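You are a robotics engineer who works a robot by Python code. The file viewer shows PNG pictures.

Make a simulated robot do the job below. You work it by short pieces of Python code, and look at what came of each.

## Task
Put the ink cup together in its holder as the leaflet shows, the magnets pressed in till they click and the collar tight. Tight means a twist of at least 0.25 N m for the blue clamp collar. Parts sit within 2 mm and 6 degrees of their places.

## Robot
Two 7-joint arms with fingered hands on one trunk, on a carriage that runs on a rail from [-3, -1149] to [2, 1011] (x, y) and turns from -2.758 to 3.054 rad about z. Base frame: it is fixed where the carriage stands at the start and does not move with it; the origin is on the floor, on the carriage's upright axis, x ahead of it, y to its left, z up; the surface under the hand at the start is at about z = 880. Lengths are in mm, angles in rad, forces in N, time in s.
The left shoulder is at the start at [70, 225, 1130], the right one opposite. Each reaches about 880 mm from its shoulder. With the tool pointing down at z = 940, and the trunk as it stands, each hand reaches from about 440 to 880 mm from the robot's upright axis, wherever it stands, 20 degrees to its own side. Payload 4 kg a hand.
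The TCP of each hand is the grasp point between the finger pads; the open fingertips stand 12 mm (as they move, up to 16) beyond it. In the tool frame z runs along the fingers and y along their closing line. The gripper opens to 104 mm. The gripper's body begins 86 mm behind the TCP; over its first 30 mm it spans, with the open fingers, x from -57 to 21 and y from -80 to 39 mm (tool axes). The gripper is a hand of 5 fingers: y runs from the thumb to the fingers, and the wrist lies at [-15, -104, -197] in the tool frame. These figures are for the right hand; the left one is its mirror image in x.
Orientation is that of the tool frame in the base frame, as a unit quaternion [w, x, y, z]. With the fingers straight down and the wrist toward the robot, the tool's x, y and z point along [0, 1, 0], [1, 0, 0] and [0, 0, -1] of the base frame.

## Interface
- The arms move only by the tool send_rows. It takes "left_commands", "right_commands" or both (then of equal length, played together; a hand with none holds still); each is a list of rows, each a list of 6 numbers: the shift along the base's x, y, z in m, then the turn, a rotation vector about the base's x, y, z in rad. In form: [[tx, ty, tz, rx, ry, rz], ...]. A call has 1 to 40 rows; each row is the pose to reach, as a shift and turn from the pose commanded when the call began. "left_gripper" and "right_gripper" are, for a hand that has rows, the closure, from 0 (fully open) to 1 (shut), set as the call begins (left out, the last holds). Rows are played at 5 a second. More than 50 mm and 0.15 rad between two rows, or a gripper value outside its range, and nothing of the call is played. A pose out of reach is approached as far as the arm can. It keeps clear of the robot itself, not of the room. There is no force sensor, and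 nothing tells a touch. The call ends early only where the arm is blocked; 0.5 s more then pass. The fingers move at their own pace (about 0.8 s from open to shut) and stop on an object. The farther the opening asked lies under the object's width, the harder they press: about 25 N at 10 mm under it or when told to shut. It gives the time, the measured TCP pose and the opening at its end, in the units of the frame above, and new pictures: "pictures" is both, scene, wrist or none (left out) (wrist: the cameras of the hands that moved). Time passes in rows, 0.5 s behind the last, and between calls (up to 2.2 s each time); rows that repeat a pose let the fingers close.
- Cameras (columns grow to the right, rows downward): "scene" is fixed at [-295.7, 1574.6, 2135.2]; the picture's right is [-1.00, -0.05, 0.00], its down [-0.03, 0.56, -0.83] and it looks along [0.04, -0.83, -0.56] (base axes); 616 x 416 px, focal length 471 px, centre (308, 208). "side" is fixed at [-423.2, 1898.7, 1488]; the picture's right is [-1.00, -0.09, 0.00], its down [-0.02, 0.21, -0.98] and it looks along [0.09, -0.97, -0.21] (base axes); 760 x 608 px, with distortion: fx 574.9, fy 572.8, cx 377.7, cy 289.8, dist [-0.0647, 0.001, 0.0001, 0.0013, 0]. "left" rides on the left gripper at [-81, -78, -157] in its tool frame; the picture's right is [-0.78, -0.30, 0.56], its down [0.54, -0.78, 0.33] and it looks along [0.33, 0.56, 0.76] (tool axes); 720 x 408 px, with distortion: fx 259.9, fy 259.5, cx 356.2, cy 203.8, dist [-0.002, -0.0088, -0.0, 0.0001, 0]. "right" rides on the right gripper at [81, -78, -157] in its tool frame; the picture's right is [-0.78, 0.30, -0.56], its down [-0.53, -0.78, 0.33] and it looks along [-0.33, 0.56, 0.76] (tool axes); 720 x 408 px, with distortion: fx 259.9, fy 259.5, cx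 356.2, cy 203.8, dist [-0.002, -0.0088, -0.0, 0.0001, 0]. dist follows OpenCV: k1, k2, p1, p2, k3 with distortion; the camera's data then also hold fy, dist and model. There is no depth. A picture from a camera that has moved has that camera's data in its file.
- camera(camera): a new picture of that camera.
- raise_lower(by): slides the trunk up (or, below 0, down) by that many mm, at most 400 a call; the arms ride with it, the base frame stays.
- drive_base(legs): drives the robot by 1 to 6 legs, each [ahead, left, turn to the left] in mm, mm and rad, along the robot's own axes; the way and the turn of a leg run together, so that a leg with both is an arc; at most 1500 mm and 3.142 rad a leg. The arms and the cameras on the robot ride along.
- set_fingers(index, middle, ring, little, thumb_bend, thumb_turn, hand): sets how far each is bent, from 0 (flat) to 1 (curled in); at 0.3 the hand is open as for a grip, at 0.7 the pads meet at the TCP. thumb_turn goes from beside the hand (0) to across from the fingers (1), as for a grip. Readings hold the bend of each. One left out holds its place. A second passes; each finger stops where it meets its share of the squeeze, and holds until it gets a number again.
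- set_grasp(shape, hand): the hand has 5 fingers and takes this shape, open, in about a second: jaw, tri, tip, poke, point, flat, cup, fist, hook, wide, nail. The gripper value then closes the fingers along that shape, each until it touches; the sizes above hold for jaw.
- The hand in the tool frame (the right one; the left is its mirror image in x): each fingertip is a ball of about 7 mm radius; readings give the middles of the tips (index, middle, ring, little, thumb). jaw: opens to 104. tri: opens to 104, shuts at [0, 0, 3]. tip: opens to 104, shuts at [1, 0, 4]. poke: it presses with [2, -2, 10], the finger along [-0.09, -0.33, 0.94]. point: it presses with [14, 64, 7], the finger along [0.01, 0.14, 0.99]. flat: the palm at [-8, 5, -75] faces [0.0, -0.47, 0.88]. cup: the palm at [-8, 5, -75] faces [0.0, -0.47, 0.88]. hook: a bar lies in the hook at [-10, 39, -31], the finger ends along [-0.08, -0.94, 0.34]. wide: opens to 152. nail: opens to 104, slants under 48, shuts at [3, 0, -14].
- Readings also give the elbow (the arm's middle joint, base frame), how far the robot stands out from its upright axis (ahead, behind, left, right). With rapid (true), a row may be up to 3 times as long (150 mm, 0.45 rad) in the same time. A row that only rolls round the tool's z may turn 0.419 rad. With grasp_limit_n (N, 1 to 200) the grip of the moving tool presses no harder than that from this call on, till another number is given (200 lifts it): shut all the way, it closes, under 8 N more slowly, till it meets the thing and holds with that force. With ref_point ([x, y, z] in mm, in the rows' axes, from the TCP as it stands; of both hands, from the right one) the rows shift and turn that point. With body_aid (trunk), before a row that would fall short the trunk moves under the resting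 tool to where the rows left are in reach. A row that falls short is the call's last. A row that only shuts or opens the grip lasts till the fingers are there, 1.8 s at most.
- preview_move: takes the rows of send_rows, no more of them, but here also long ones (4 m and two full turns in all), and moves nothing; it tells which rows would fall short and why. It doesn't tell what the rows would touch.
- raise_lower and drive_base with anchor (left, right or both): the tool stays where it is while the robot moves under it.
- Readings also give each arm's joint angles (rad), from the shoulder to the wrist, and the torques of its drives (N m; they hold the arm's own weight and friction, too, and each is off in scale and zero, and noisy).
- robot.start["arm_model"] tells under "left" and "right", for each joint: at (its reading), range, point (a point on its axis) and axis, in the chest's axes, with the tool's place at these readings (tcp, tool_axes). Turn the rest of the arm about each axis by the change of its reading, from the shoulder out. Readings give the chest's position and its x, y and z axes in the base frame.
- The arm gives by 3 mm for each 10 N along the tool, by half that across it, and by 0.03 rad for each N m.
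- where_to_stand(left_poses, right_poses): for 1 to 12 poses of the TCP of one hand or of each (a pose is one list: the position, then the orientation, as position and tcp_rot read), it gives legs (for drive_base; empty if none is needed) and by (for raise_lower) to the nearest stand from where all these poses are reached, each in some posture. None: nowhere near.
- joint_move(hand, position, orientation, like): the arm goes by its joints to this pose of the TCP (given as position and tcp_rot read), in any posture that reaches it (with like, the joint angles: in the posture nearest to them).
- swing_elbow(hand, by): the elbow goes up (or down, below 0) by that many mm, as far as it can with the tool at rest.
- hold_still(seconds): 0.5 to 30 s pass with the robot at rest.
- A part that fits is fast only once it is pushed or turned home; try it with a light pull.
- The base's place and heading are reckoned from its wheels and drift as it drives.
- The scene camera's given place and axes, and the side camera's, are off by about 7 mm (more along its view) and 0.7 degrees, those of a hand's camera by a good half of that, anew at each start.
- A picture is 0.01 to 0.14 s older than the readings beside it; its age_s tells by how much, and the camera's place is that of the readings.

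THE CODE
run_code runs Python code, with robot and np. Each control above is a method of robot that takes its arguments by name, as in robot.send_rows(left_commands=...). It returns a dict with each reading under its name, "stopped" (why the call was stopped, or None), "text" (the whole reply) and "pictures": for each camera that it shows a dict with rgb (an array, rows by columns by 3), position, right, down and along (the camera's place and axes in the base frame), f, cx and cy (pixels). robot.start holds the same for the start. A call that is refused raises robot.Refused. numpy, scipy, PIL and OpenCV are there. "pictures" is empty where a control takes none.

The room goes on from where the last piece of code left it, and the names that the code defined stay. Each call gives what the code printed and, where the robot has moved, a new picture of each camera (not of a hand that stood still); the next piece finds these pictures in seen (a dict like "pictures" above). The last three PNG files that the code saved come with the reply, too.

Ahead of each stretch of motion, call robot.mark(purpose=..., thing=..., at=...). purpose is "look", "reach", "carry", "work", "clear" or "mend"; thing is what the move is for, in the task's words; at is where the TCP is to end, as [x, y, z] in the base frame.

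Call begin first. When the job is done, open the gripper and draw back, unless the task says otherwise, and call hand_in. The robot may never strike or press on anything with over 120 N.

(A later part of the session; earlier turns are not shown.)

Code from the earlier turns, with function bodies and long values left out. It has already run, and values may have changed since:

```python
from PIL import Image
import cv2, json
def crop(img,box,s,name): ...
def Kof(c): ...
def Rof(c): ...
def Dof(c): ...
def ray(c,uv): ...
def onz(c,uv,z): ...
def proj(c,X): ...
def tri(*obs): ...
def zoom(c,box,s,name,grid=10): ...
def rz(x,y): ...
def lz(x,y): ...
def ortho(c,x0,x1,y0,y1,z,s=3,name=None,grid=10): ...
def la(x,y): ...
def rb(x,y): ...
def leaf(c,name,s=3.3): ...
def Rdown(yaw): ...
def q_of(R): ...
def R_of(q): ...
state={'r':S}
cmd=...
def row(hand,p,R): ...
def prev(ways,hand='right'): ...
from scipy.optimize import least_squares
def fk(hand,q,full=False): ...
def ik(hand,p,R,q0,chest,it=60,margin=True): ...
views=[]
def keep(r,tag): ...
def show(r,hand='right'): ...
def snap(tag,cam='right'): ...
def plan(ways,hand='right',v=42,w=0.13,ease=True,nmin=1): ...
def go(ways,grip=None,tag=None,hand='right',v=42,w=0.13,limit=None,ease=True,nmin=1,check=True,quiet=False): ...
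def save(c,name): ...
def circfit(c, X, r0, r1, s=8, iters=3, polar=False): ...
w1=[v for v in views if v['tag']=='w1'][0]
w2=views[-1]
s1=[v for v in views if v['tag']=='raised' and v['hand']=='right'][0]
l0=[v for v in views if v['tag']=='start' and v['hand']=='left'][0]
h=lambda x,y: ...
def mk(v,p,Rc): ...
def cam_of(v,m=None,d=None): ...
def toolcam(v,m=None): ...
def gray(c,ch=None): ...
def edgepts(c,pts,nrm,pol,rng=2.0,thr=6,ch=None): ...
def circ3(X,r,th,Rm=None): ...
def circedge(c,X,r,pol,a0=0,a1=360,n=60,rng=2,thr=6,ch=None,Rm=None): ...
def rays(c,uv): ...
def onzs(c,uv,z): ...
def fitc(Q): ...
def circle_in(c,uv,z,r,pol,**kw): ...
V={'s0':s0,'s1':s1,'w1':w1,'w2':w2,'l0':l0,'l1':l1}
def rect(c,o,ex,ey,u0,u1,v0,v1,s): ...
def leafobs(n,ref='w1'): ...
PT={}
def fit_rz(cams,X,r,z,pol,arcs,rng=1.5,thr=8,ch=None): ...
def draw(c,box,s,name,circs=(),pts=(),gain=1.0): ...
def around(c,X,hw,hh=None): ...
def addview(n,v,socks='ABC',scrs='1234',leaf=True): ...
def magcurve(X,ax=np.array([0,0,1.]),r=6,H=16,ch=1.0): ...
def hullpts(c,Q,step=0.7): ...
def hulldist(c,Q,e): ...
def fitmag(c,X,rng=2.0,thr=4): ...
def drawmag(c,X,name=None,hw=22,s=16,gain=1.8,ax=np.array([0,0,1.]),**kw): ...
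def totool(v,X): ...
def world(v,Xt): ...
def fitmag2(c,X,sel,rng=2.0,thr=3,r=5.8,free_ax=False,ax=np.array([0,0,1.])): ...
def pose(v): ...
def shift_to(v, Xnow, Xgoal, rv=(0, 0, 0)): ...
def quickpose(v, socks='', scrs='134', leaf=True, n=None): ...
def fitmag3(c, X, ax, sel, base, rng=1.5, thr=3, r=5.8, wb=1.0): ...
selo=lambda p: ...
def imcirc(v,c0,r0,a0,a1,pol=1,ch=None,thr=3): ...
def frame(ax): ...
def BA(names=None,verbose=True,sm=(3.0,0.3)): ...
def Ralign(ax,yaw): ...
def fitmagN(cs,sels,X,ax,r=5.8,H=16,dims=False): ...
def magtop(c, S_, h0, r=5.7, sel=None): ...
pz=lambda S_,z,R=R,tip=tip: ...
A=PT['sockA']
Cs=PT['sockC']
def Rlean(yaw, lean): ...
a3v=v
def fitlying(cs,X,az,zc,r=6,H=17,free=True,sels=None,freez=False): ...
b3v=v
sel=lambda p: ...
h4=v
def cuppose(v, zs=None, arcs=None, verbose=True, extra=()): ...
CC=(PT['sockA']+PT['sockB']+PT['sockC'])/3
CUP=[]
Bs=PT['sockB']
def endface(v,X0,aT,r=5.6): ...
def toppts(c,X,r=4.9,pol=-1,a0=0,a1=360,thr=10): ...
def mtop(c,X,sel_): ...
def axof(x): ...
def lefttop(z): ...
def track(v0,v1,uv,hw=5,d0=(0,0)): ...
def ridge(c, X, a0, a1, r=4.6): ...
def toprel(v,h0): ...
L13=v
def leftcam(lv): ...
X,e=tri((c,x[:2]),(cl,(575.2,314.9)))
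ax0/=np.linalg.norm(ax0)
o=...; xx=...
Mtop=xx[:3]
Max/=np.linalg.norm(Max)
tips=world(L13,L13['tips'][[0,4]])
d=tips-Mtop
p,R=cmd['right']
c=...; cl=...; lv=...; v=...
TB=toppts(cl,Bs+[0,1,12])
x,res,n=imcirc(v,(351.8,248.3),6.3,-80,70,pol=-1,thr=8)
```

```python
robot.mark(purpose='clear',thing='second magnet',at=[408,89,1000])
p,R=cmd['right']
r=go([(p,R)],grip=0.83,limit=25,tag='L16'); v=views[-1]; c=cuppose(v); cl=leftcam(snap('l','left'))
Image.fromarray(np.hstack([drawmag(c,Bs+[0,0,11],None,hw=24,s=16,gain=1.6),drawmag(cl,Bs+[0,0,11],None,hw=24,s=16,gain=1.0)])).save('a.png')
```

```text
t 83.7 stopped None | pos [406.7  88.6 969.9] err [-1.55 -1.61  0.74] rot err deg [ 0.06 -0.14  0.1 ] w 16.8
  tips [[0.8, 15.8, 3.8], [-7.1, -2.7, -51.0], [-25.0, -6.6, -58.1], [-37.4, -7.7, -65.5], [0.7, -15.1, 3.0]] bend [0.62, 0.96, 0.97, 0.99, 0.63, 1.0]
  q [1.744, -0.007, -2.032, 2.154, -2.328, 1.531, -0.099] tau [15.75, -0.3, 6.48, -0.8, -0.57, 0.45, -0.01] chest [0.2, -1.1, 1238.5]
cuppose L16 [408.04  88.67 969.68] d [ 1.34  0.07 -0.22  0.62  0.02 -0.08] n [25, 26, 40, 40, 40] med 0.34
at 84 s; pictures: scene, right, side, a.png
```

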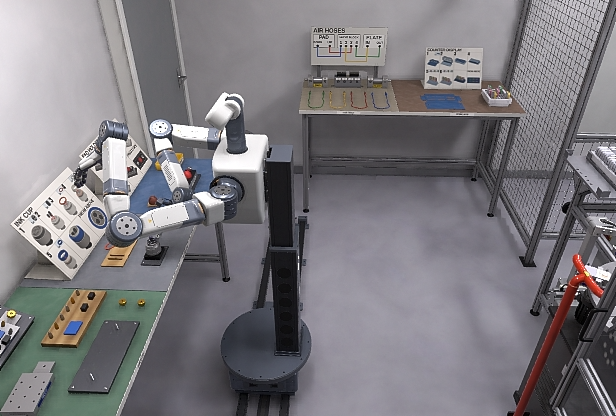

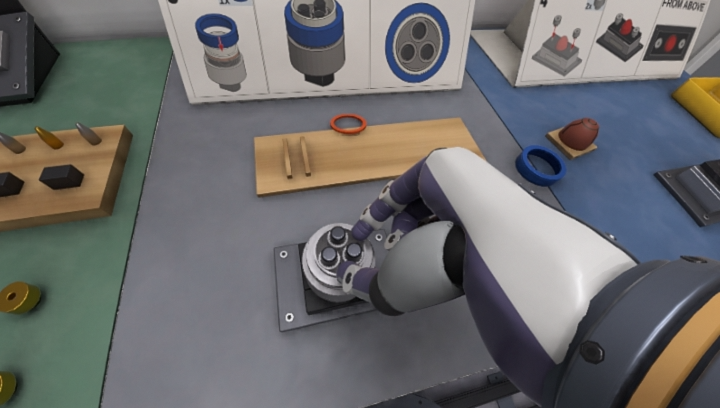

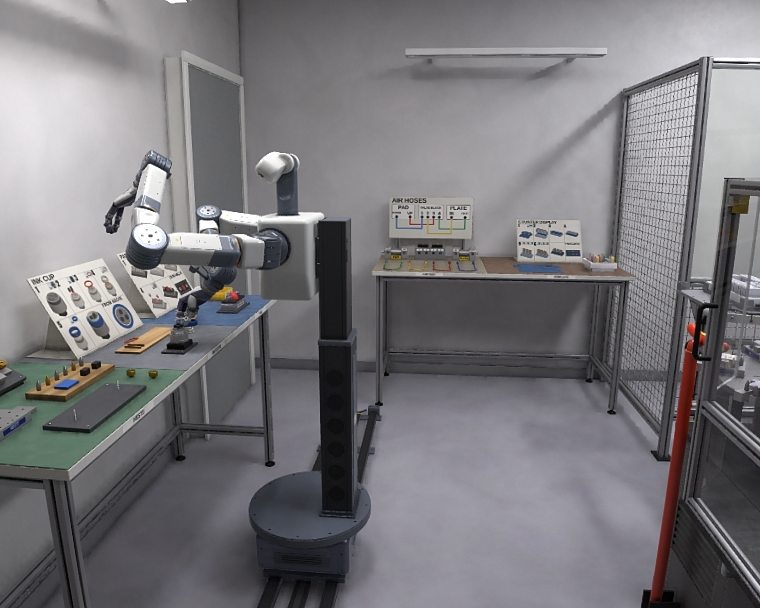

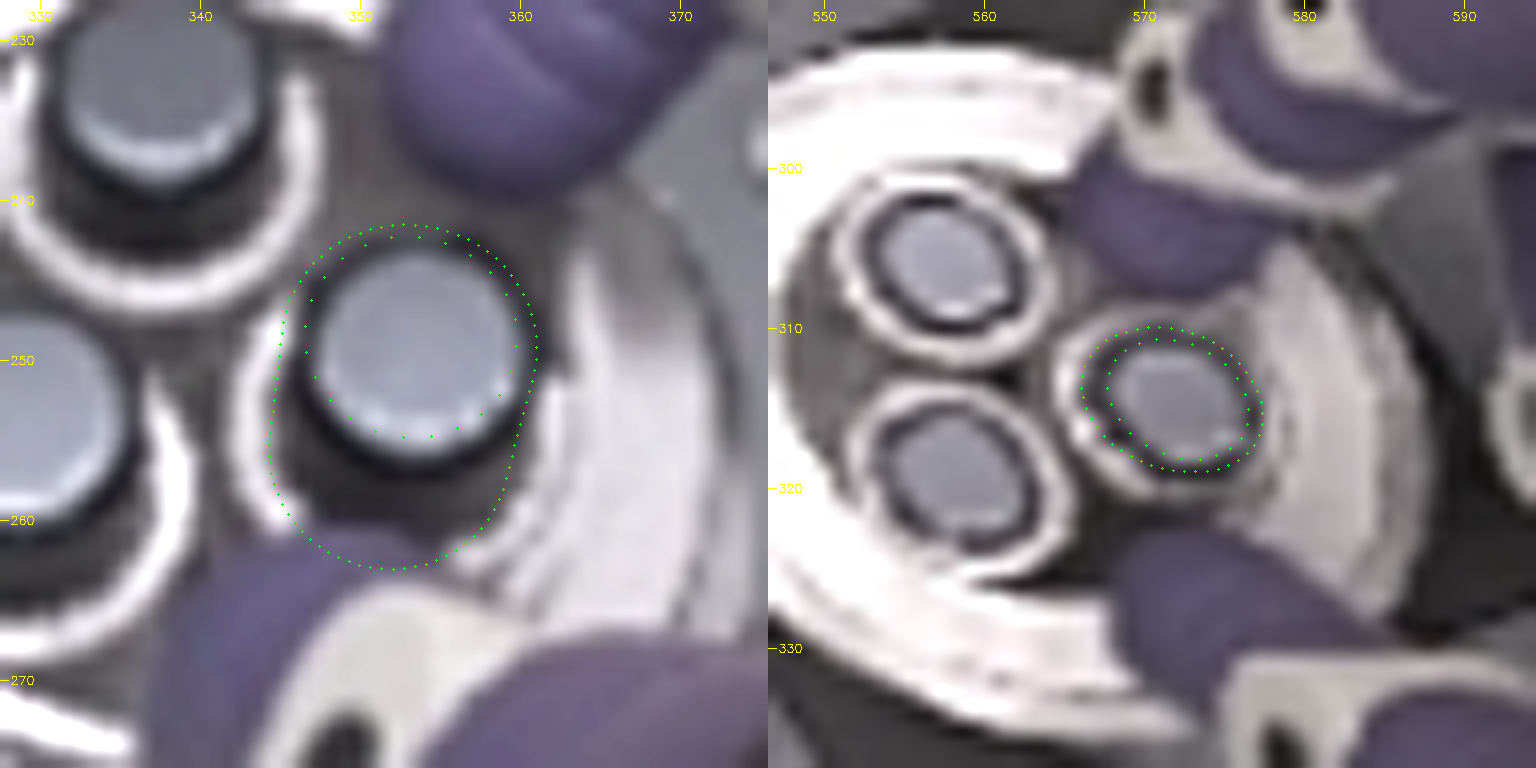

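```python
p,R=cmd['right']
r=go([(p+[0,0,14],R),(p+[0,0,28],Rlean(-15,-12))],v=14)
r=robot.set_grasp(shape='poke',hand='right'); state['r']=r
robot.mark(purpose='work',thing='second magnet',at=[409,89,966])
R=Rdown(15); tip=np.array([1.6,0.5,3.4])
r=go([(pz(Bs,994,R,tip),R),(pz(Bs,984,R,tip),R)],v=8,tag='q0'); v=views[-1]; c=cuppose(v); print('tip',world(v,v['tips'][0])-Bs, magtop(c,Bs,11),magtop(c,Cs,11))
draw(c,around(c,CC+[0,0,8],36),14,'a.png',gain=1.7,pts=[world(v,v['tips'][0])]);
```

```text
t 85.2 stopped None | pos [406.   89.5 997.4] err [-2.25 -0.71  0.24] rot err deg [ 0.06  0.18 -0.02] w 16.8
  tips [[0.8, 15.8, 3.8], [-9.4, -3.1, -46.9], [-25.1, -7.0, -56.4], [-35.8, -7.9, -62.0], [0.3, -16.6, 2.6]] bend [0.62, 0.93, 0.95, 0.96, 0.63, 1.0]
  q [1.89, -0.016, -1.965, 2.087, -2.075, 1.426, -0.599] tau [15.87, 0.48, 6.62, -2.34, -0.45, 0.27, 0.03] chest [0.2, -1.0, 1238.5]
t 88.6 stopped None | pos [408.9  88.3 984.7] err [-0.7 -1.1  0.7] rot err deg [ 0.    0.   -0.21] w 0.2
  tips [[1.6, 0.7, 2.4], [-7.8, -4.2, -46.9], [-24.7, -7.4, -54.8], [-36.8, -7.8, -62.1], [5.9, -3.2, -40.3]] bend [0.71, 0.93, 0.95, 0.96, 1.0, 1.0]
  q [1.939, 0.012, -2.042, 2.08, -2.142, 1.187, -1.126] tau [15.85, 0.54, 6.42, -2.11, -0.61, 0.24, 0.09] chest [0.3, -1.0, 1238.5]
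cuppose q0 [409.27  88.27 984.49] d [ 0.37 -0.03 -0.21  0.2  -0.06  0.1 ] n [40, 32, 37, 40, 32, 40, 40] med 0.39
tip [-0.14 -0.46 25.2 ] (np.float64(8.19), np.float64(0.72), 20) (np.float64(10.42), np.float64(0.23), 31)
at 89 s; pictures: scene, right, side, a.png
```

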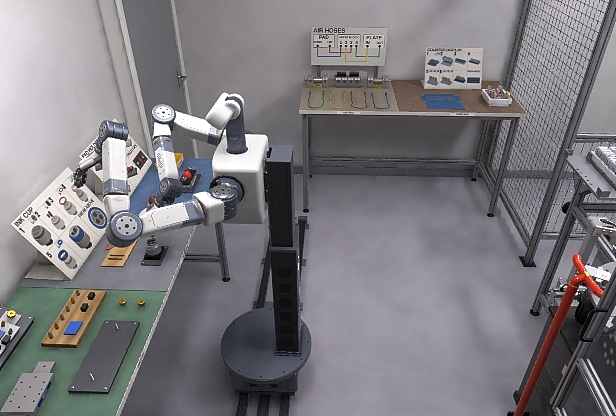

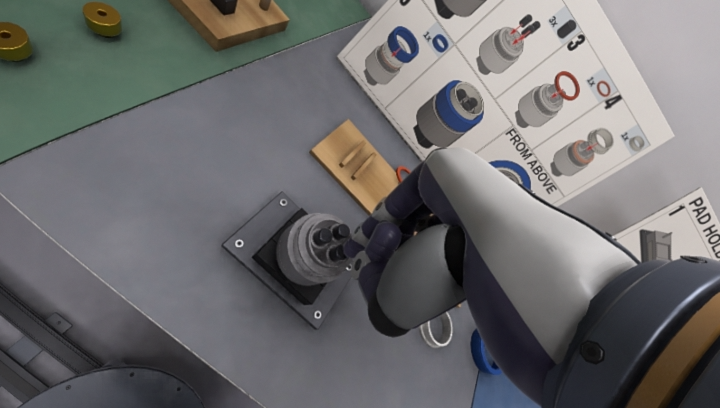

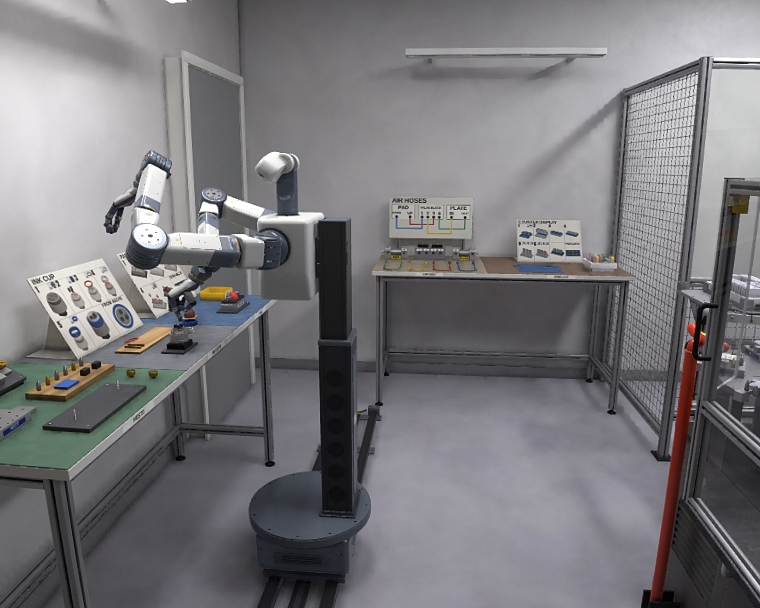

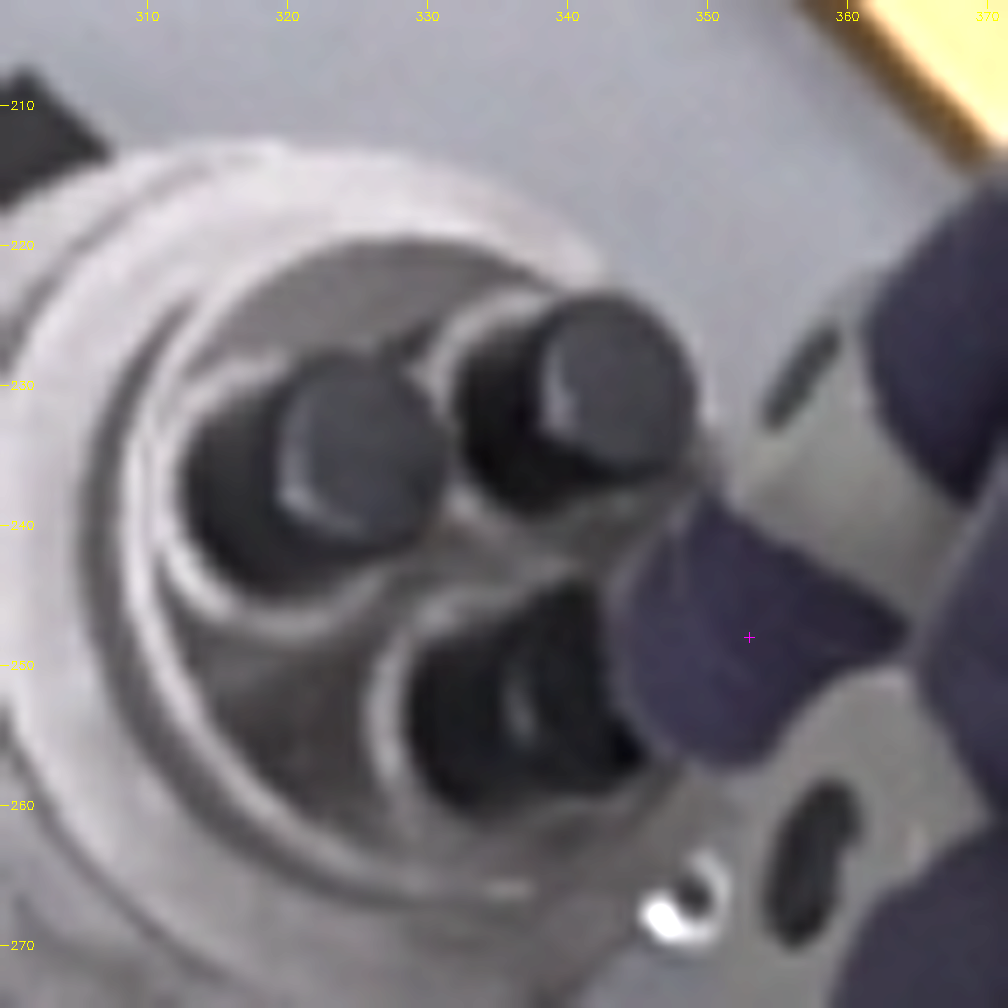

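```python
r=go([(pz(Bs,978,R,tip),R),(pz(Bs,965,R,tip),R)],v=4.5,tag='q1',ease=False); v=views[-1]; c=cuppose(v); print('tip',world(v,v['tips'][0])-Bs)
im=draw(c,around(c,CC+[0,0,8],32),9,None,gain=1.7,circs=[(CC+[0,0,dz],r_) for dz,r_,_,_ in CUP])
robot.mark(purpose='work',thing='third magnet',at=[409,107,966])
r=go([(pz(Bs,982,R,tip),R),(pz((Bs+Cs)/2,987,R,tip),R),(pz(Cs,983,R,tip),R)],v=9,tag='q2'); v=views[-1]; c=cuppose(v); print('tip',world(v,v['tips'][0])-Cs)
e=(world(v,v['tips'][0])-Cs)[:2]
if np.linalg.norm(e)<2.2:
    r=go([(pz(Cs,978,R,tip),R),(pz(Cs,965,R,tip),R)],v=4.5,tag='q3',ease=False); v=views[-1]; c=cuppose(v); print('tip',world(v,v['tips'][0])-Cs)
    im=np.hstack([im,draw(c,around(c,CC+[0,0,8],32),9,None,gain=1.7,circs=[(CC+[0,0,dz],r_) for dz,r_,_,_ in CUP])])
    robot.mark(purpose='clear',thing='third magnet',at=[415,100,1000])
    r=go([(pz(Cs,984,R,tip),R),([CC[0]+8,CC[1]-4,1002],R)],v=14,tag='q4'); v=q4=views[-1]; c=cuppose(v)
    print([magtop(c,PT['sock'+k],9) for k in 'ABC'])
    draw(c,around(c,CC+[0,0,8],32),16,'b.png',gain=1.7,circs=[(PT['sock'+k]+[0,0,9],4.8) for k in 'ABC'])
Image.fromarray(im).save('a.png')
```

```text
t 89.9 stopped None | pos [410.9  88.9 974.8] err [ 1.3 -0.5  9.8] rot err deg [ 0.43 -0.76 -0.3 ] w 0.2
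  tips [[3.0, -2.6, 2.0], [-7.8, -4.2, -46.9], [-24.7, -7.4, -54.8], [-36.8, -7.8, -62.1], [5.9, -3.2, -40.3]] bend [0.72, 0.93, 0.95, 0.96, 1.0, 1.0]
  q [1.861, 0.03, -2.03, 2.068, -2.211, 1.23, -1.136] tau [7.58, -2.25, -1.58, 2.32, 1.85, -0.99, -0.26] chest [-2.0, -0.2, 1241.5]
cuppose q1 [412.84  88.92 974.81] d [1.94 0.02 0.01 0.17 0.29 0.01] n [40, 36, 36, 40, 40, 40] med 0.39
tip [-0.1   0.71 15.91]
t 91.6 stopped None | pos [408.3 107.1 983. ] err [-1.31 -0.34  0.  ] rot err deg [-0.16 -0.02 -0.21] w 0.2
  tips [[1.7, 1.1, 2.9], [-7.8, -4.2, -46.9], [-24.7, -7.4, -54.8], [-36.8, -7.8, -62.1], [5.9, -3.2, -40.3]] bend [0.71, 0.93, 0.95, 0.96, 1.0, 1.0]
  q [1.873, -0.012, -1.995, 2.03, -2.15, 1.241, -1.162] tau [16.16, 1.04, 6.75, -1.86, -0.63, 0.17, 0.04] chest [1.4, 1.3, 1241.4]
cuppose q2 [408.94 105.88 983.18] d [ 0.64 -1.22  0.18  0.28 -0.17  0.04] n [34, 28, 33, 40, 40, 40] med 0.39
tip [-0.1  -0.71 23.38]
t 92.8 stopped None | pos [411.2 108.  974.1] err [1.59 0.56 9.1 ] rot err deg [ 0.34 -0.69 -0.37] w 0.2
  tips [[3.0, -3.0, 1.6], [-7.8, -4.2, -46.9], [-24.7, -7.4, -54.8], [-36.8, -7.8, -62.1], [5.9, -3.2, -40.3]] bend [0.72, 0.93, 0.95, 0.96, 1.0, 1.0]
  q [1.85, -0.021, -2.012, 2.014, -2.185, 1.237, -1.147] tau [8.0, -2.67, -0.11, 1.89, 1.47, -1.52, -0.2] chest [-1.4, -0.9, 1241.1]
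cuppose q3 [412.36 108.25 974.49] d [ 1.16  0.25  0.39  0.01 -0.03  0.03] n [40, 40, 40] med 0.29
tip [-0.96  1.88 15.95]
t 94.3 stopped None | pos [ 423.7   96.6 1002.8] err [0.83 1.1  0.8 ] rot err deg [-0.09  0.07 -0.21] w 0.2
  tips [[2.5, -0.2, 2.3], [-7.8, -4.2, -46.9], [-24.7, -7.4, -54.8], [-36.8, -7.8, -62.1], [5.9, -3.2, -40.3]] bend [0.71, 0.93, 0.95, 0.96, 1.0, 1.0]
  q [1.911, 0.045, -1.974, 2.037, -2.11, 1.22, -1.225] tau [16.53, 0.65, 7.04, -2.58, -0.59, 0.16, 0.05] chest [-1.0, 0.4, 1241.1]
cuppose q4 [ 423.04   95.04 1002.78] d [-0.66 -1.56 -0.02  0.38 -0.11  0.1 ] n [40, 40, 40, 40, 33, 40, 40] med 0.42
[(np.float64(9.82), np.float64(0.23), 33), (np.float64(8.56), np.float64(0.13), 33), (np.float64(9.06), np.float64(0.24), 35)]
at 94 s; pictures: scene, right, side, b.png, a.png
```

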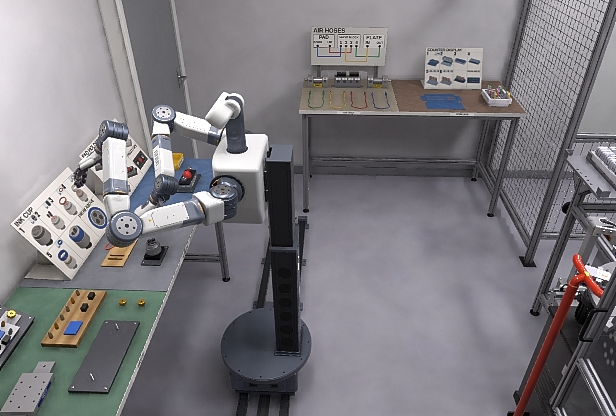

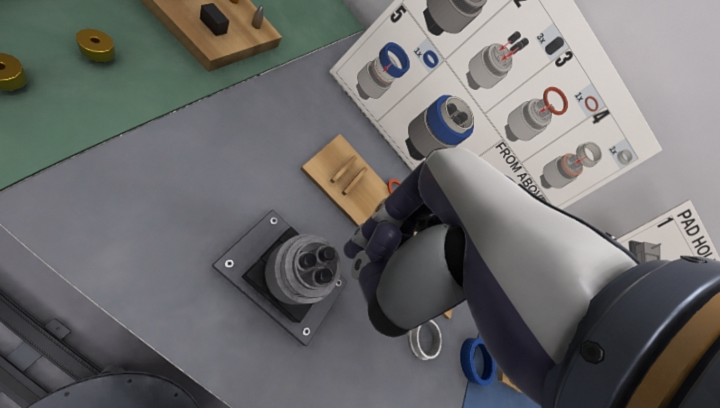

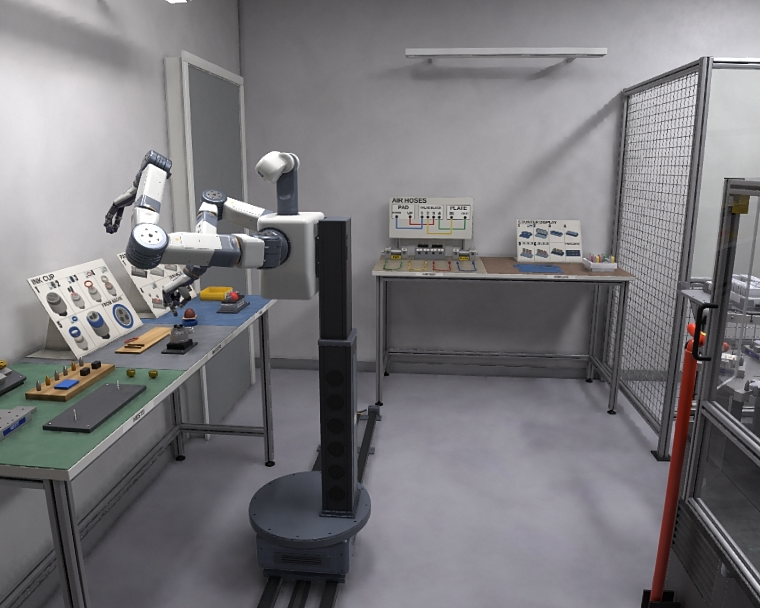

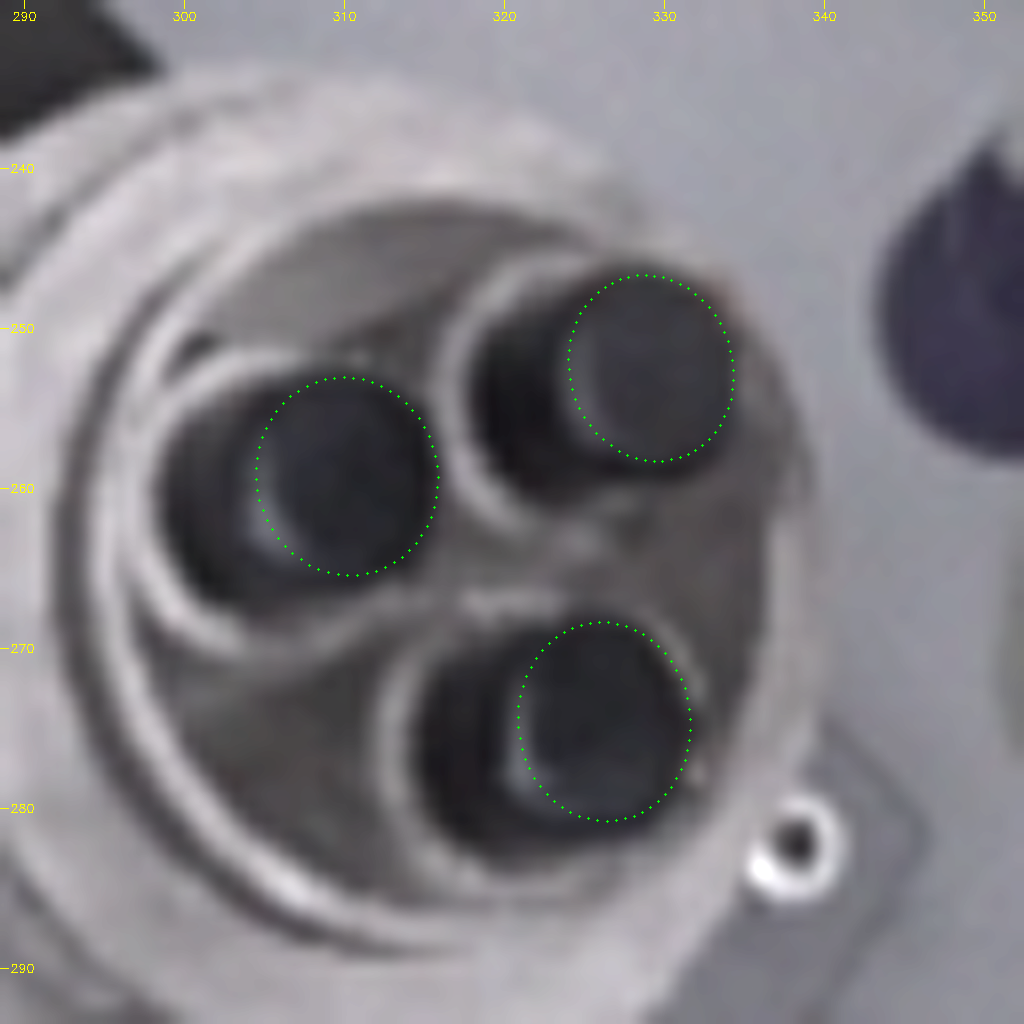

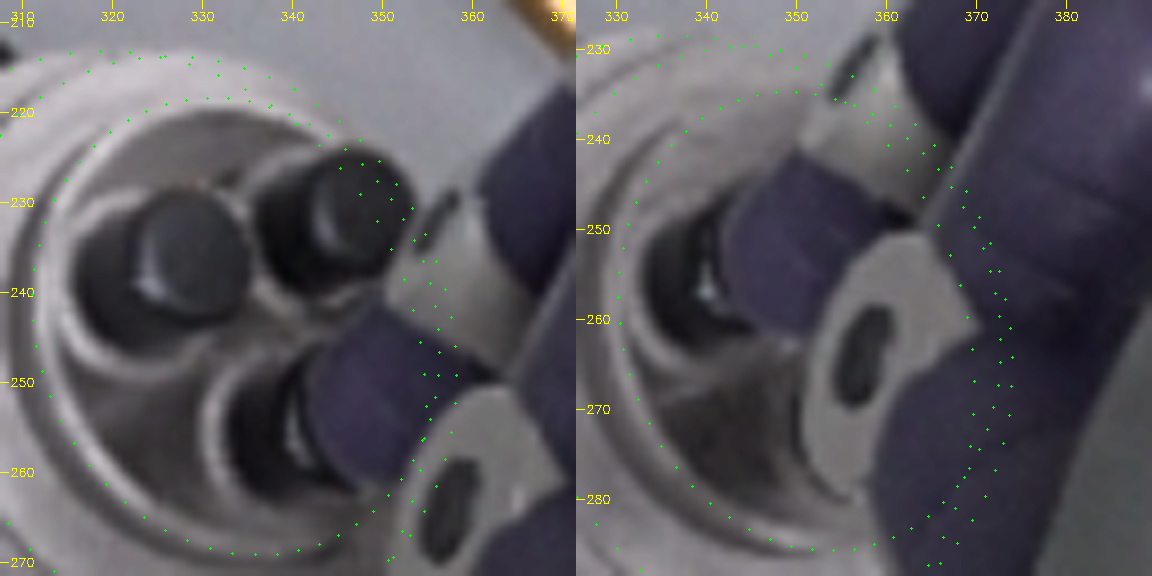

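```python
L15=V['L15']; L16=V['L16']
vs=[w1,s1,l0,L16,L13,a3v,b3v]
ims=[draw(cam_of(vv),around(cam_of(vv),[612,46,890],26),9,None,gain=1.3) for vv in vs+[h4]]
Image.fromarray(np.vstack([np.hstack(ims[:4]),np.hstack(ims[4:8])])).save('a.png')
```

```text
at 94 s; pictures: a.png
```

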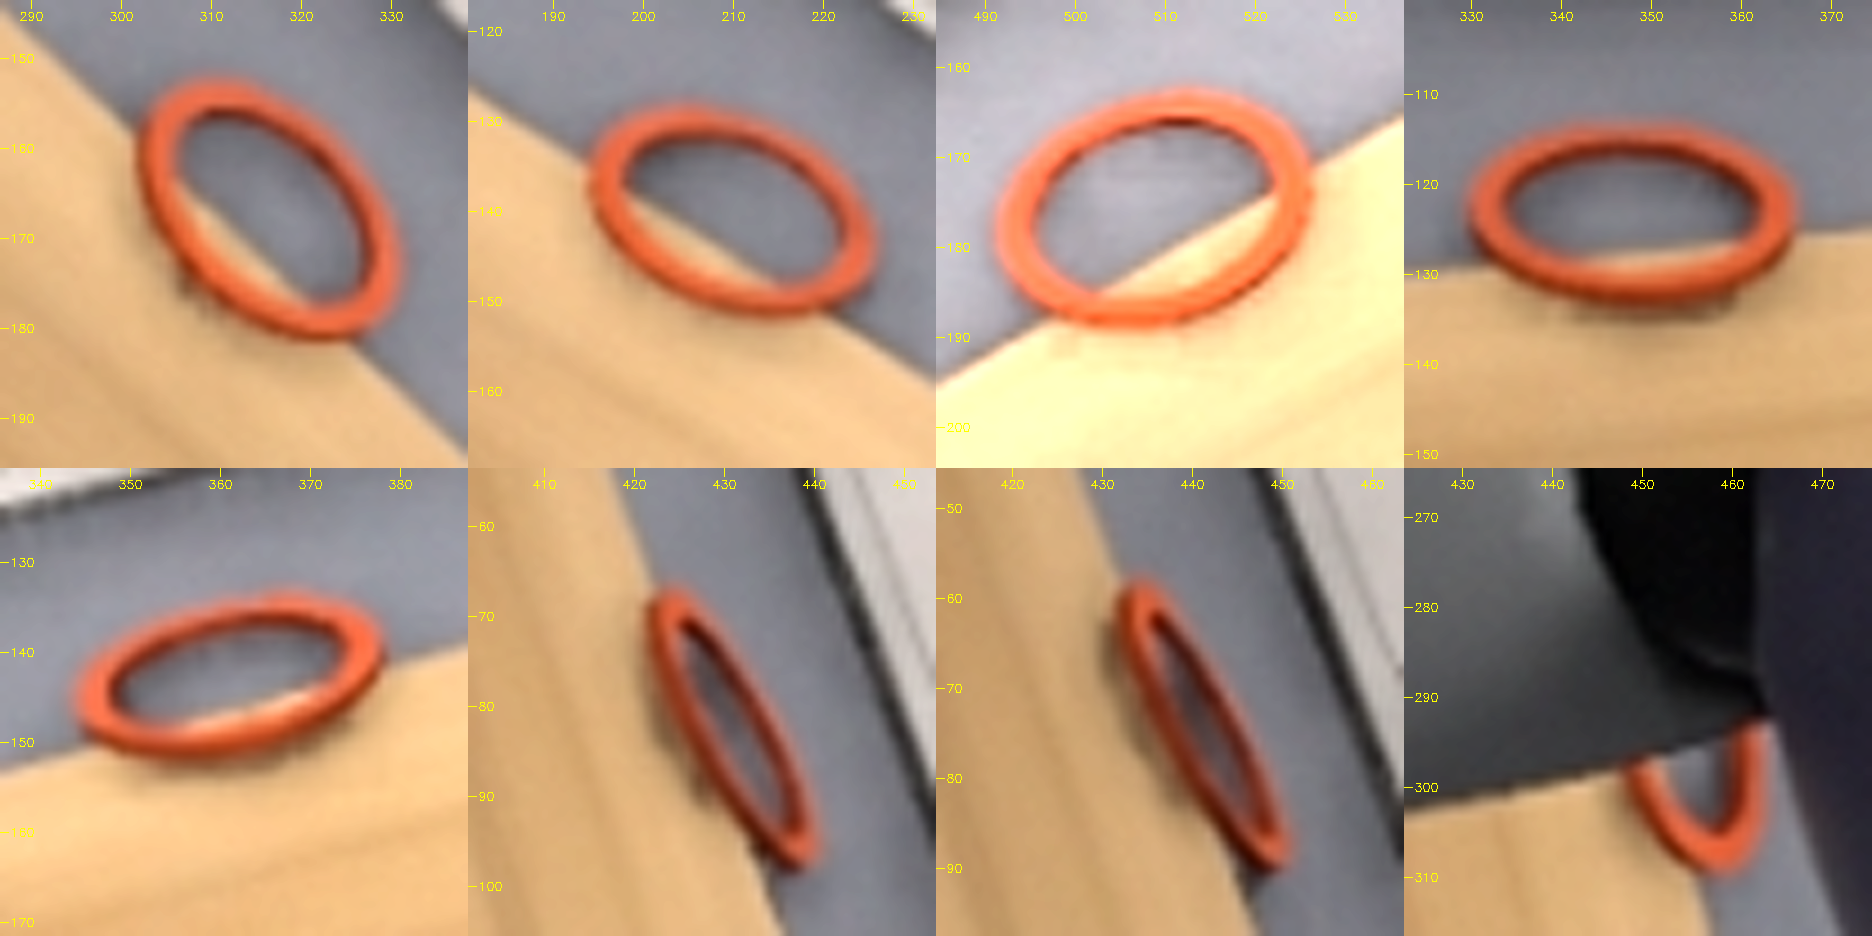

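```python
from skimage import measure if False else None
```

```text
Traceback (most recent call last):
  File "code72", line 2
    from skimage import measure if False else None
                                ^^
SyntaxError: invalid syntax
at 94 s; pictures: none, as the robot has not moved
```

```python
def contour_pts(c,box,fn,lev):
    x0,y0,x1,y1=box; a=np.asarray(c['rgb']).astype(np.float32)[y0:y1,x0:x1]; F=cv2.resize(fn(a),None,fx=6,fy=6,interpolation=cv2.INTER_CUBIC)
    cs_,_=cv2.findContours((F>lev).astype(np.uint8),cv2.RETR_LIST,cv2.CHAIN_APPROX_NONE)
    pts=[k[::5,0] for k in cs_ if len(k)>60]
    if not pts: return np.zeros((0,2))
    pts=np.vstack(pts); pts=pts[(pts.min(1)>1)&(pts[:,0]<F.shape[1]-2)&(pts[:,1]<F.shape[0]-2)]
    return (pts+.5)/6-.5+[x0,y0]
redness=lambda a:(a[...,0]-a[...,1])/(a[...,0]+a[...,1]+20)
def ray_ring(c,uv,X,nrm,Rr):
    o,d=rays(c,uv); Q=circ3(X,Rr,np.linspace(0,2*np.pi,240,endpoint=False),frame(nrm))-o
    D2=(Q**2).sum(1)[None]-(d@Q.T)**2; return np.sqrt(np.maximum(D2.min(1),1e-6))
def fittorus(cs,X,nrm,Rr=22.5,rt=2.3,free=True,boxes=None,lev=0.24,zfix=None,pts=None,wn=0):
    E=pts or [contour_pts(c,around(c,X,45) if boxes is None else boxes[i],redness,lev) for i,c in enumerate(cs)]
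    x=np.r_[X,nrm[:2]/nrm[2],Rr,rt]; w=0.01 if free else 100
    def f(x): return np.concatenate([ray_ring(c,e,x[:3],np.r_[x[3:5],1],x[5])-x[6] for c,e in zip(cs,E)]+[[(x[5]-Rr)*w,(x[6]-rt)*min(w,5)],[0 if zfix is None else (x[2]-zfix)*20],wn*(x[3:5]-nrm[:2]/nrm[2])])
    o=least_squares(f,x,loss='soft_l1',f_scale=0.3,x_scale=[1,1,1,.05,.05,1,1]); o=least_squares(f,o.x,loss='cauchy',f_scale=0.3,x_scale=[1,1,1,.05,.05,1,1]); x=o.x; n=np.r_[x[3:5],1]; n/=np.linalg.norm(n)
    return x[:3],n,x[5:],np.median(np.abs(o.fun)).round(2)
cs=[cam_of(vv) for vv in (w1,s1,l0,L16,L13,a3v,b3v)]
o=fittorus(cs,np.array([618,46,888.]),np.array([0.25,0,1.])); print(o,np.degrees(np.arccos(o[1][2]))); RED=o
for c in cs: print(fittorus([c],o[0],o[1],o[2][0],o[2][1],free=False,zfix=o[0][2]))
# board corners
print('board',tri((cam_of(L16),(254.5,136.5)),(cam_of(w1),h(494,214)),(cam_of(w2),h(744,276))),tri((cam_of(L16),(257.5,194)),(cam_of(w1),h(389,277)),(cam_of(w2),h(624,278))))
print(onz(cam_of(l0),lz(233,160),888),onz(cam_of(L16),(461,118),888))
```

```text
(array([621.4 ,  45.97, 888.86]), array([ 0.22, -0.  ,  0.98]), array([22.55,  2.63]), np.float64(0.3)) 12.49957249228254
(array([621.52,  45.99, 888.86]), array([ 0.22, -0.  ,  0.98]), array([22.55,  2.68]), np.float64(0.16))
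(array([621.35,  46.04, 888.86]), array([0.22, 0.01, 0.98]), array([22.55,  2.68]), np.float64(0.18))
(array([621.46,  45.9 , 888.86]), array([0.21, 0.  , 0.98]), array([22.55,  2.8 ]), np.float64(0.12))
(array([620.79,  46.12, 888.86]), array([ 0.22, -0.02,  0.98]), array([22.55,  2.56]), np.float64(0.2))
(array([621.97,  45.44, 888.86]), array([ 0.21, -0.01,  0.98]), array([22.55,  2.42]), np.float64(0.2))
(array([619.  ,  45.49, 888.86]), array([0.23, 0.  , 0.97]), array([22.55,  1.65]), np.float64(0.32))
(array([620.2 ,  45.19, 888.86]), array([0.24, 0.01, 0.97]), array([22.55,  1.77]), np.float64(0.27))
board (array([609.13, 171.82, 891.95]), [0.7, 0.4, 0.6]) (array([520.69, 171.81, 891.23]), [0.5, 0.6, 0.8])
[613.17  21.58 888.  ] [ 609.67 -125.57  888.  ]
at 94 s; pictures: none, as the robot has not moved
```

```python
RX=np.array([621.4,46,888.]); RN=RED[1]
for yaw in (-90,-84,84,90):
    print(yaw,prev([([520,70,990],yaw/2),(RX+[0,0,50],Ralign(RN,yaw)),(RX+[0,0,4],Ralign(RN,yaw))])['text'][:260].split('\n')[0])
qn=state['r']['right_joint angles']
for dy in (0,70,120,170):
    ch=np.array([0,dy,1240.]); print('dy',dy)
    for nm,p_,yaws,N in (('red',RX+[0,0,4],(-90,90),RN),('cup',CC,(-150,-135,-120,-90,-45,0,30,60,75,90),[0,0,1.]),('white',[474,-93,892],(-90,-45,0,30),[0,0,1.]),('blue',[510,-196,892],(-90,-45,0,30,50),[0,0,1.])):
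        s=''
        for yaw in yaws:
            q,e,m_,j,el=ik('right',p_,Ralign(np.array(N),yaw),qn,ch,it=100); s+=f' {yaw}:'+(f'{m_:.2f}j{j}' if e<2 else '--')
        print('  ',nm,s)
```

```text
-90 right hand would fall short: row 2, 3 (row 2: the arm would meet the robot's body; short by 33.0 mm and 0.227 rad; no clear posture reaches the last pose from here; it does with the tool turned by [0.367, -0.367, -0.087] rad about the base axes; with body_aid 
-84 right hand would fall short: row 2, 3 (row 2: the arm would meet the robot's body; short by 26.0 mm and 0.157 rad; no clear posture reaches the last pose from here; it does with the tool turned by [0.401, -0.332, -0.087] rad about the base axes; with body_aid 
84 right hand would fall short: row 2, 3 (row 2: joint 7 at its end (1 is at the shoulder); short by 66.0 mm and 0.436 rad; another posture of the arm reaches the last pose; with body_aid the robot looks for a place from which the rows are in reach)
90 right hand would fall short: row 2, 3 (row 2: joint 7 at its end (1 is at the shoulder); short by 73.0 mm and 0.506 rad; another posture of the arm reaches the last pose; with body_aid the robot looks for a place from which the rows are in reach)
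dy 0
   red  -90:-- 90:--
   cup  -150:0.16j2 -135:0.10j2 -120:0.07j2 -90:0.05j2 -45:0.14j2 0:0.37j2 30:0.47j4 60:0.51j4 75:0.42j7 90:0.06j3
   white  -90:0.35j6 -45:0.42j6 0:0.28j5 30:0.35j5
   blue  -90:0.36j6 -45:0.47j6 0:0.28j5 30:0.51j4 50:0.03j7
dy 70
   red  -90:-- 90:--
   cup  -150:0.34j6 -135:0.30j6 -120:0.26j2 -90:0.23j2 -45:0.31j2 0:0.36j4 30:0.31j4 60:0.38j4 75:0.33j7 90:--
   white  -90:0.36j6 -45:0.42j6 0:0.22j5 30:0.38j4
   blue  -90:0.35j6 -45:0.46j5 0:0.32j5 30:0.38j7 50:--
dy 120
   red  -90:0.19j6 90:--
   cup  -150:0.37j6 -135:0.34j6 -120:0.33j6 -90:0.34j6 -45:0.42j6 0:0.25j4 30:0.22j4 60:0.31j4 75:0.20j7 90:--
   white  -90:0.35j6 -45:0.41j4 0:0.22j5 30:0.40j4
   blue  -90:0.35j6 -45:0.41j5 0:0.38j5 30:0.14j7 50:--
dy 170
   red  -90:0.23j6 90:--
   cup  -150:0.38j6 -135:0.36j6 -120:0.35j6 -90:0.37j6 -45:0.37j4 0:0.16j4 30:0.16j4 60:0.27j4 75:-- 90:--
   white  -90:0.34j6 -45:0.38j4 0:0.25j5 30:0.43j4
   blue  -90:0.37j6 -45:0.38j5 0:0.48j5 30:-- 50:--
at 94 s; pictures: scene, side
```

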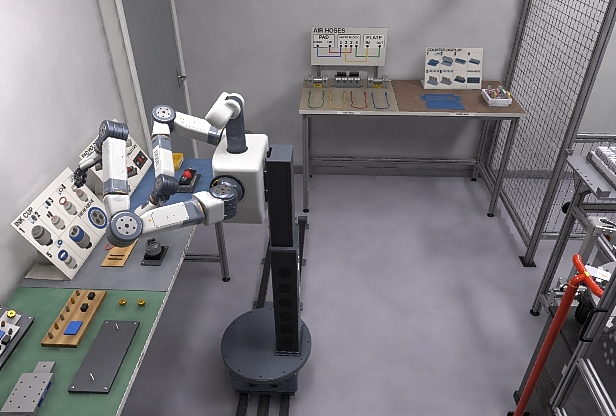

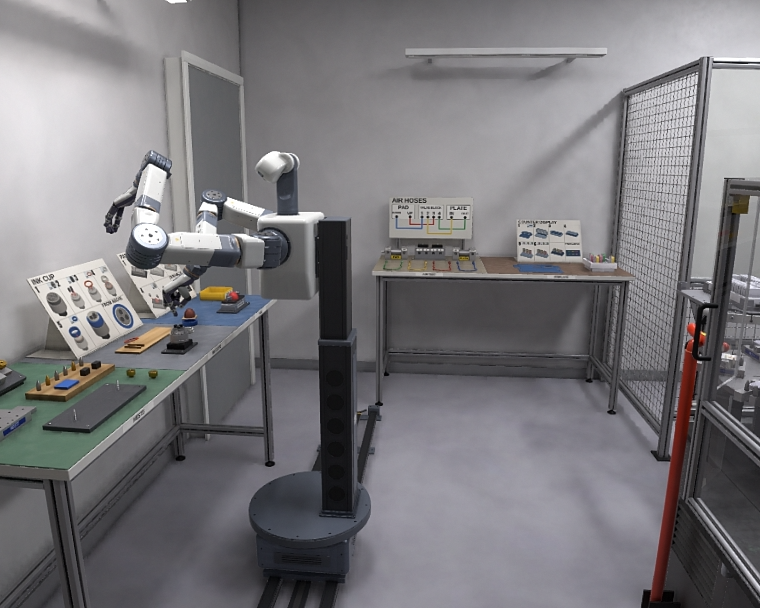

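```python
robot.mark(purpose='reach',thing='red seal',at=[621,46,892])
r=robot.drive_base(legs=[[0,140,0]],anchor='right'); print(r['stopped'],r['robot x, y, heading'],r['left_position']); show(r)
r=robot.set_grasp(shape='tip',hand='right'); show(r)
v=snap('d0'); d0=v; c=cam_of(v)
for k in '1234':
    X=PT['scr'+k]
    try: Xn,r_,res,ne=circle_in(c,proj(c,X)[0],X[2],3.55,-1,rng=2.5); print(k,Xn-X,round(r_,2),round(res,2),ne)
    except Exception as e: print(k,e)
draw(c,around(c,CC-[0,0,30],75),8,'a.png',gain=1.6,circs=[(PT['scr'+k],3.55) for k in '1234']+[(CC+[0,0,dz],r_) for dz,r_,_,_ in CUP]);
```

```text
None [-1.2, 142.9, 0.005] [498.4, 346.2, 1299.3]
t 97.6 stopped None | pos [ 422.7   97.4 1003.6] err [-0.17  1.9   1.6 ] rot err deg [-0.09  0.07 -0.21] w 0.2
  tips [[2.5, -0.2, 2.3], [-7.8, -4.2, -46.9], [-24.7, -7.4, -54.8], [-36.8, -7.8, -62.1], [5.9, -3.2, -40.3]] bend [0.71, 0.93, 0.95, 0.96, 1.0, 1.0]
  q [1.991, 0.471, -2.129, 2.346, -2.262, 1.133, -1.297] tau [15.67, -1.76, 6.08, -1.6, -0.58, 0.1, 0.02] chest [-0.1, 143.9, 1239.8]
t 98.5 stopped None | pos [ 422.    96.9 1002.5] err [-0.87  1.4   0.5 ] rot err deg [-0.09  0.07 -0.21] w 90.5
  tips [[0.7, 57.2, 3.2], [-7.8, -4.2, -46.9], [-24.7, -7.4, -54.8], [-36.3, -8.7, -62.1], [0.0, -55.8, 1.9]] bend [0.32, 0.93, 0.95, 0.96, 0.36, 0.98]
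  q [1.991, 0.469, -2.129, 2.346, -2.262, 1.133, -1.297] tau [15.42, -2.19, 6.12, -1.81, -0.64, -0.02, 0.05] chest [0.0, 141.9, 1237.7]
1 [-1.31 -0.37  0.  ] 3.69 0.1 60
2 [-0.99 -0.05  0.  ] 4.01 0.1 48
3 [-1.04 -0.14  0.  ] 3.53 0.09 60
4 [-1.06 -0.34  0.  ] 3.49 0.1 60
at 99 s; pictures: scene, right, left, side, a.png
```

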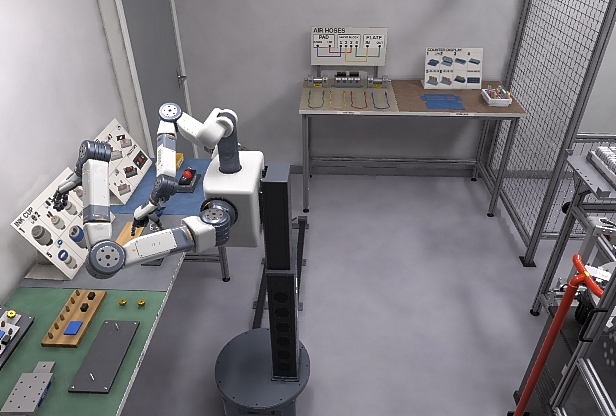

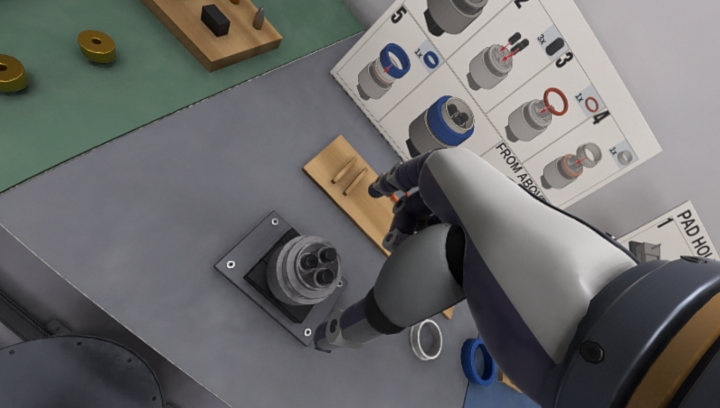

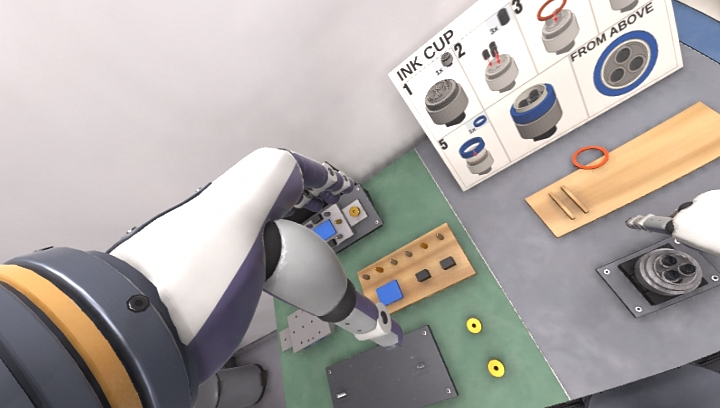

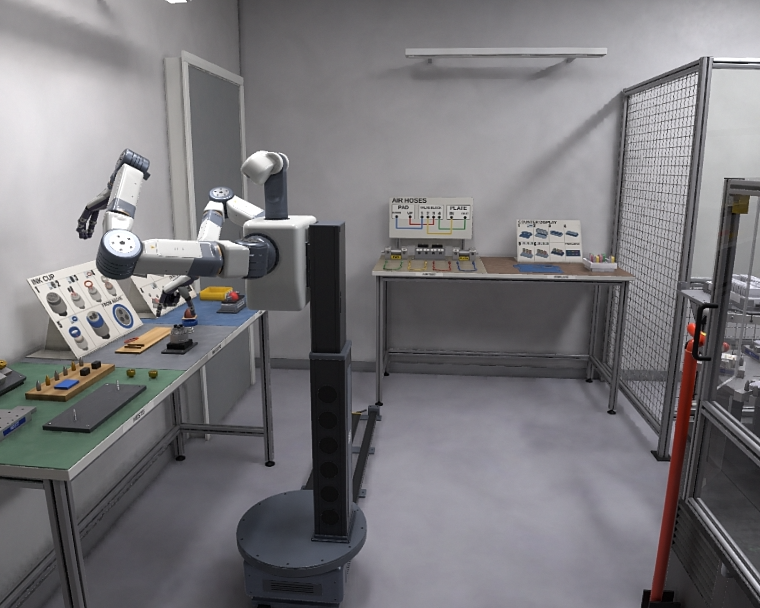

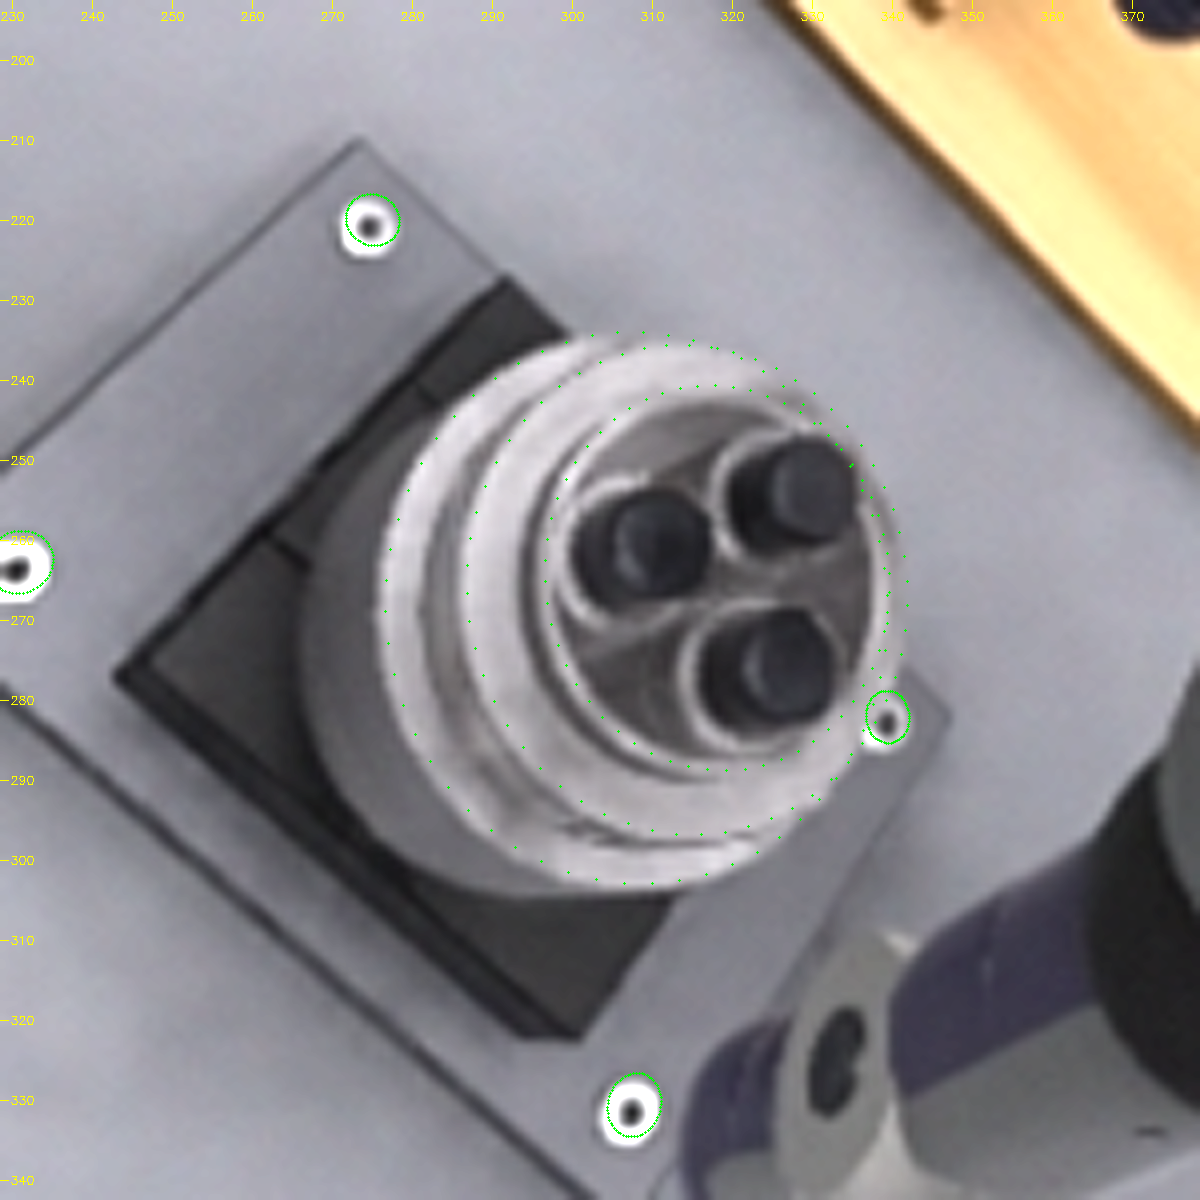

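```python
R=Rdown(-90)
r=go([([520,72,992],-40),([610,48,950],-85),([621,46,918],-90)],grip=0.38,tag='e1'); v=e1=views[-1]; c=cam_of(v)
def fitred(v,X,N,zfix,wn=3,box=None,keep_=None,lev=0.24):
    c=cam_of(v); e=contour_pts(c,box or around(c,X,50),redness,lev); d=ray_ring(c,e,X,N,22.55); k=np.abs(d-2.5)<3.5
    if keep_ is not None: k&=keep_(e)
    return fittorus([c],X,N,22.55,2.55,free=False,zfix=zfix,pts=[e[k]],wn=wn)
o=fitred(v,RX,RN,888.0); print(o,'tool',totool(v,o[0])); print(fitred(v,RX,RN,None))
draw(c,around(c,RX,60),9,'a.png',gain=1.3,circs=[(o[0],22.55,(0,255,0),frame(o[1]))],pts=world(v,v['tips'][[0,4]]));
```

```text
t 104.3 stopped None | pos [619.4  46.9 918.4] err [-1.6  0.9  0.4] rot err deg [-0.23 -0.   -0.23] w 64.0
  tips [[0.9, 39.5, 4.4], [-9.9, -4.3, -46.5], [-24.7, -7.4, -54.8], [-37.1, -7.6, -62.4], [1.1, -39.3, 2.4]] bend [0.45, 0.93, 0.95, 0.96, 0.48, 1.0]
  q [1.592, 0.017, -2.068, 1.007, -1.646, 1.703, -0.592] tau [23.47, -1.07, 4.57, -3.14, -0.46, 0.44, 0.08] chest [-0.5, 141.8, 1237.0]
(array([621.27,  44.75, 888.  ]), array([0.23, 0.03, 0.97]), array([22.55,  2.98]), np.float64(0.13)) tool [ 1.87  2.02 30.41]
(array([621.28,  44.76, 888.03]), array([0.23, 0.03, 0.97]), array([22.55,  2.98]), np.float64(0.13))
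at 104 s; pictures: scene, right, side, a.png
```

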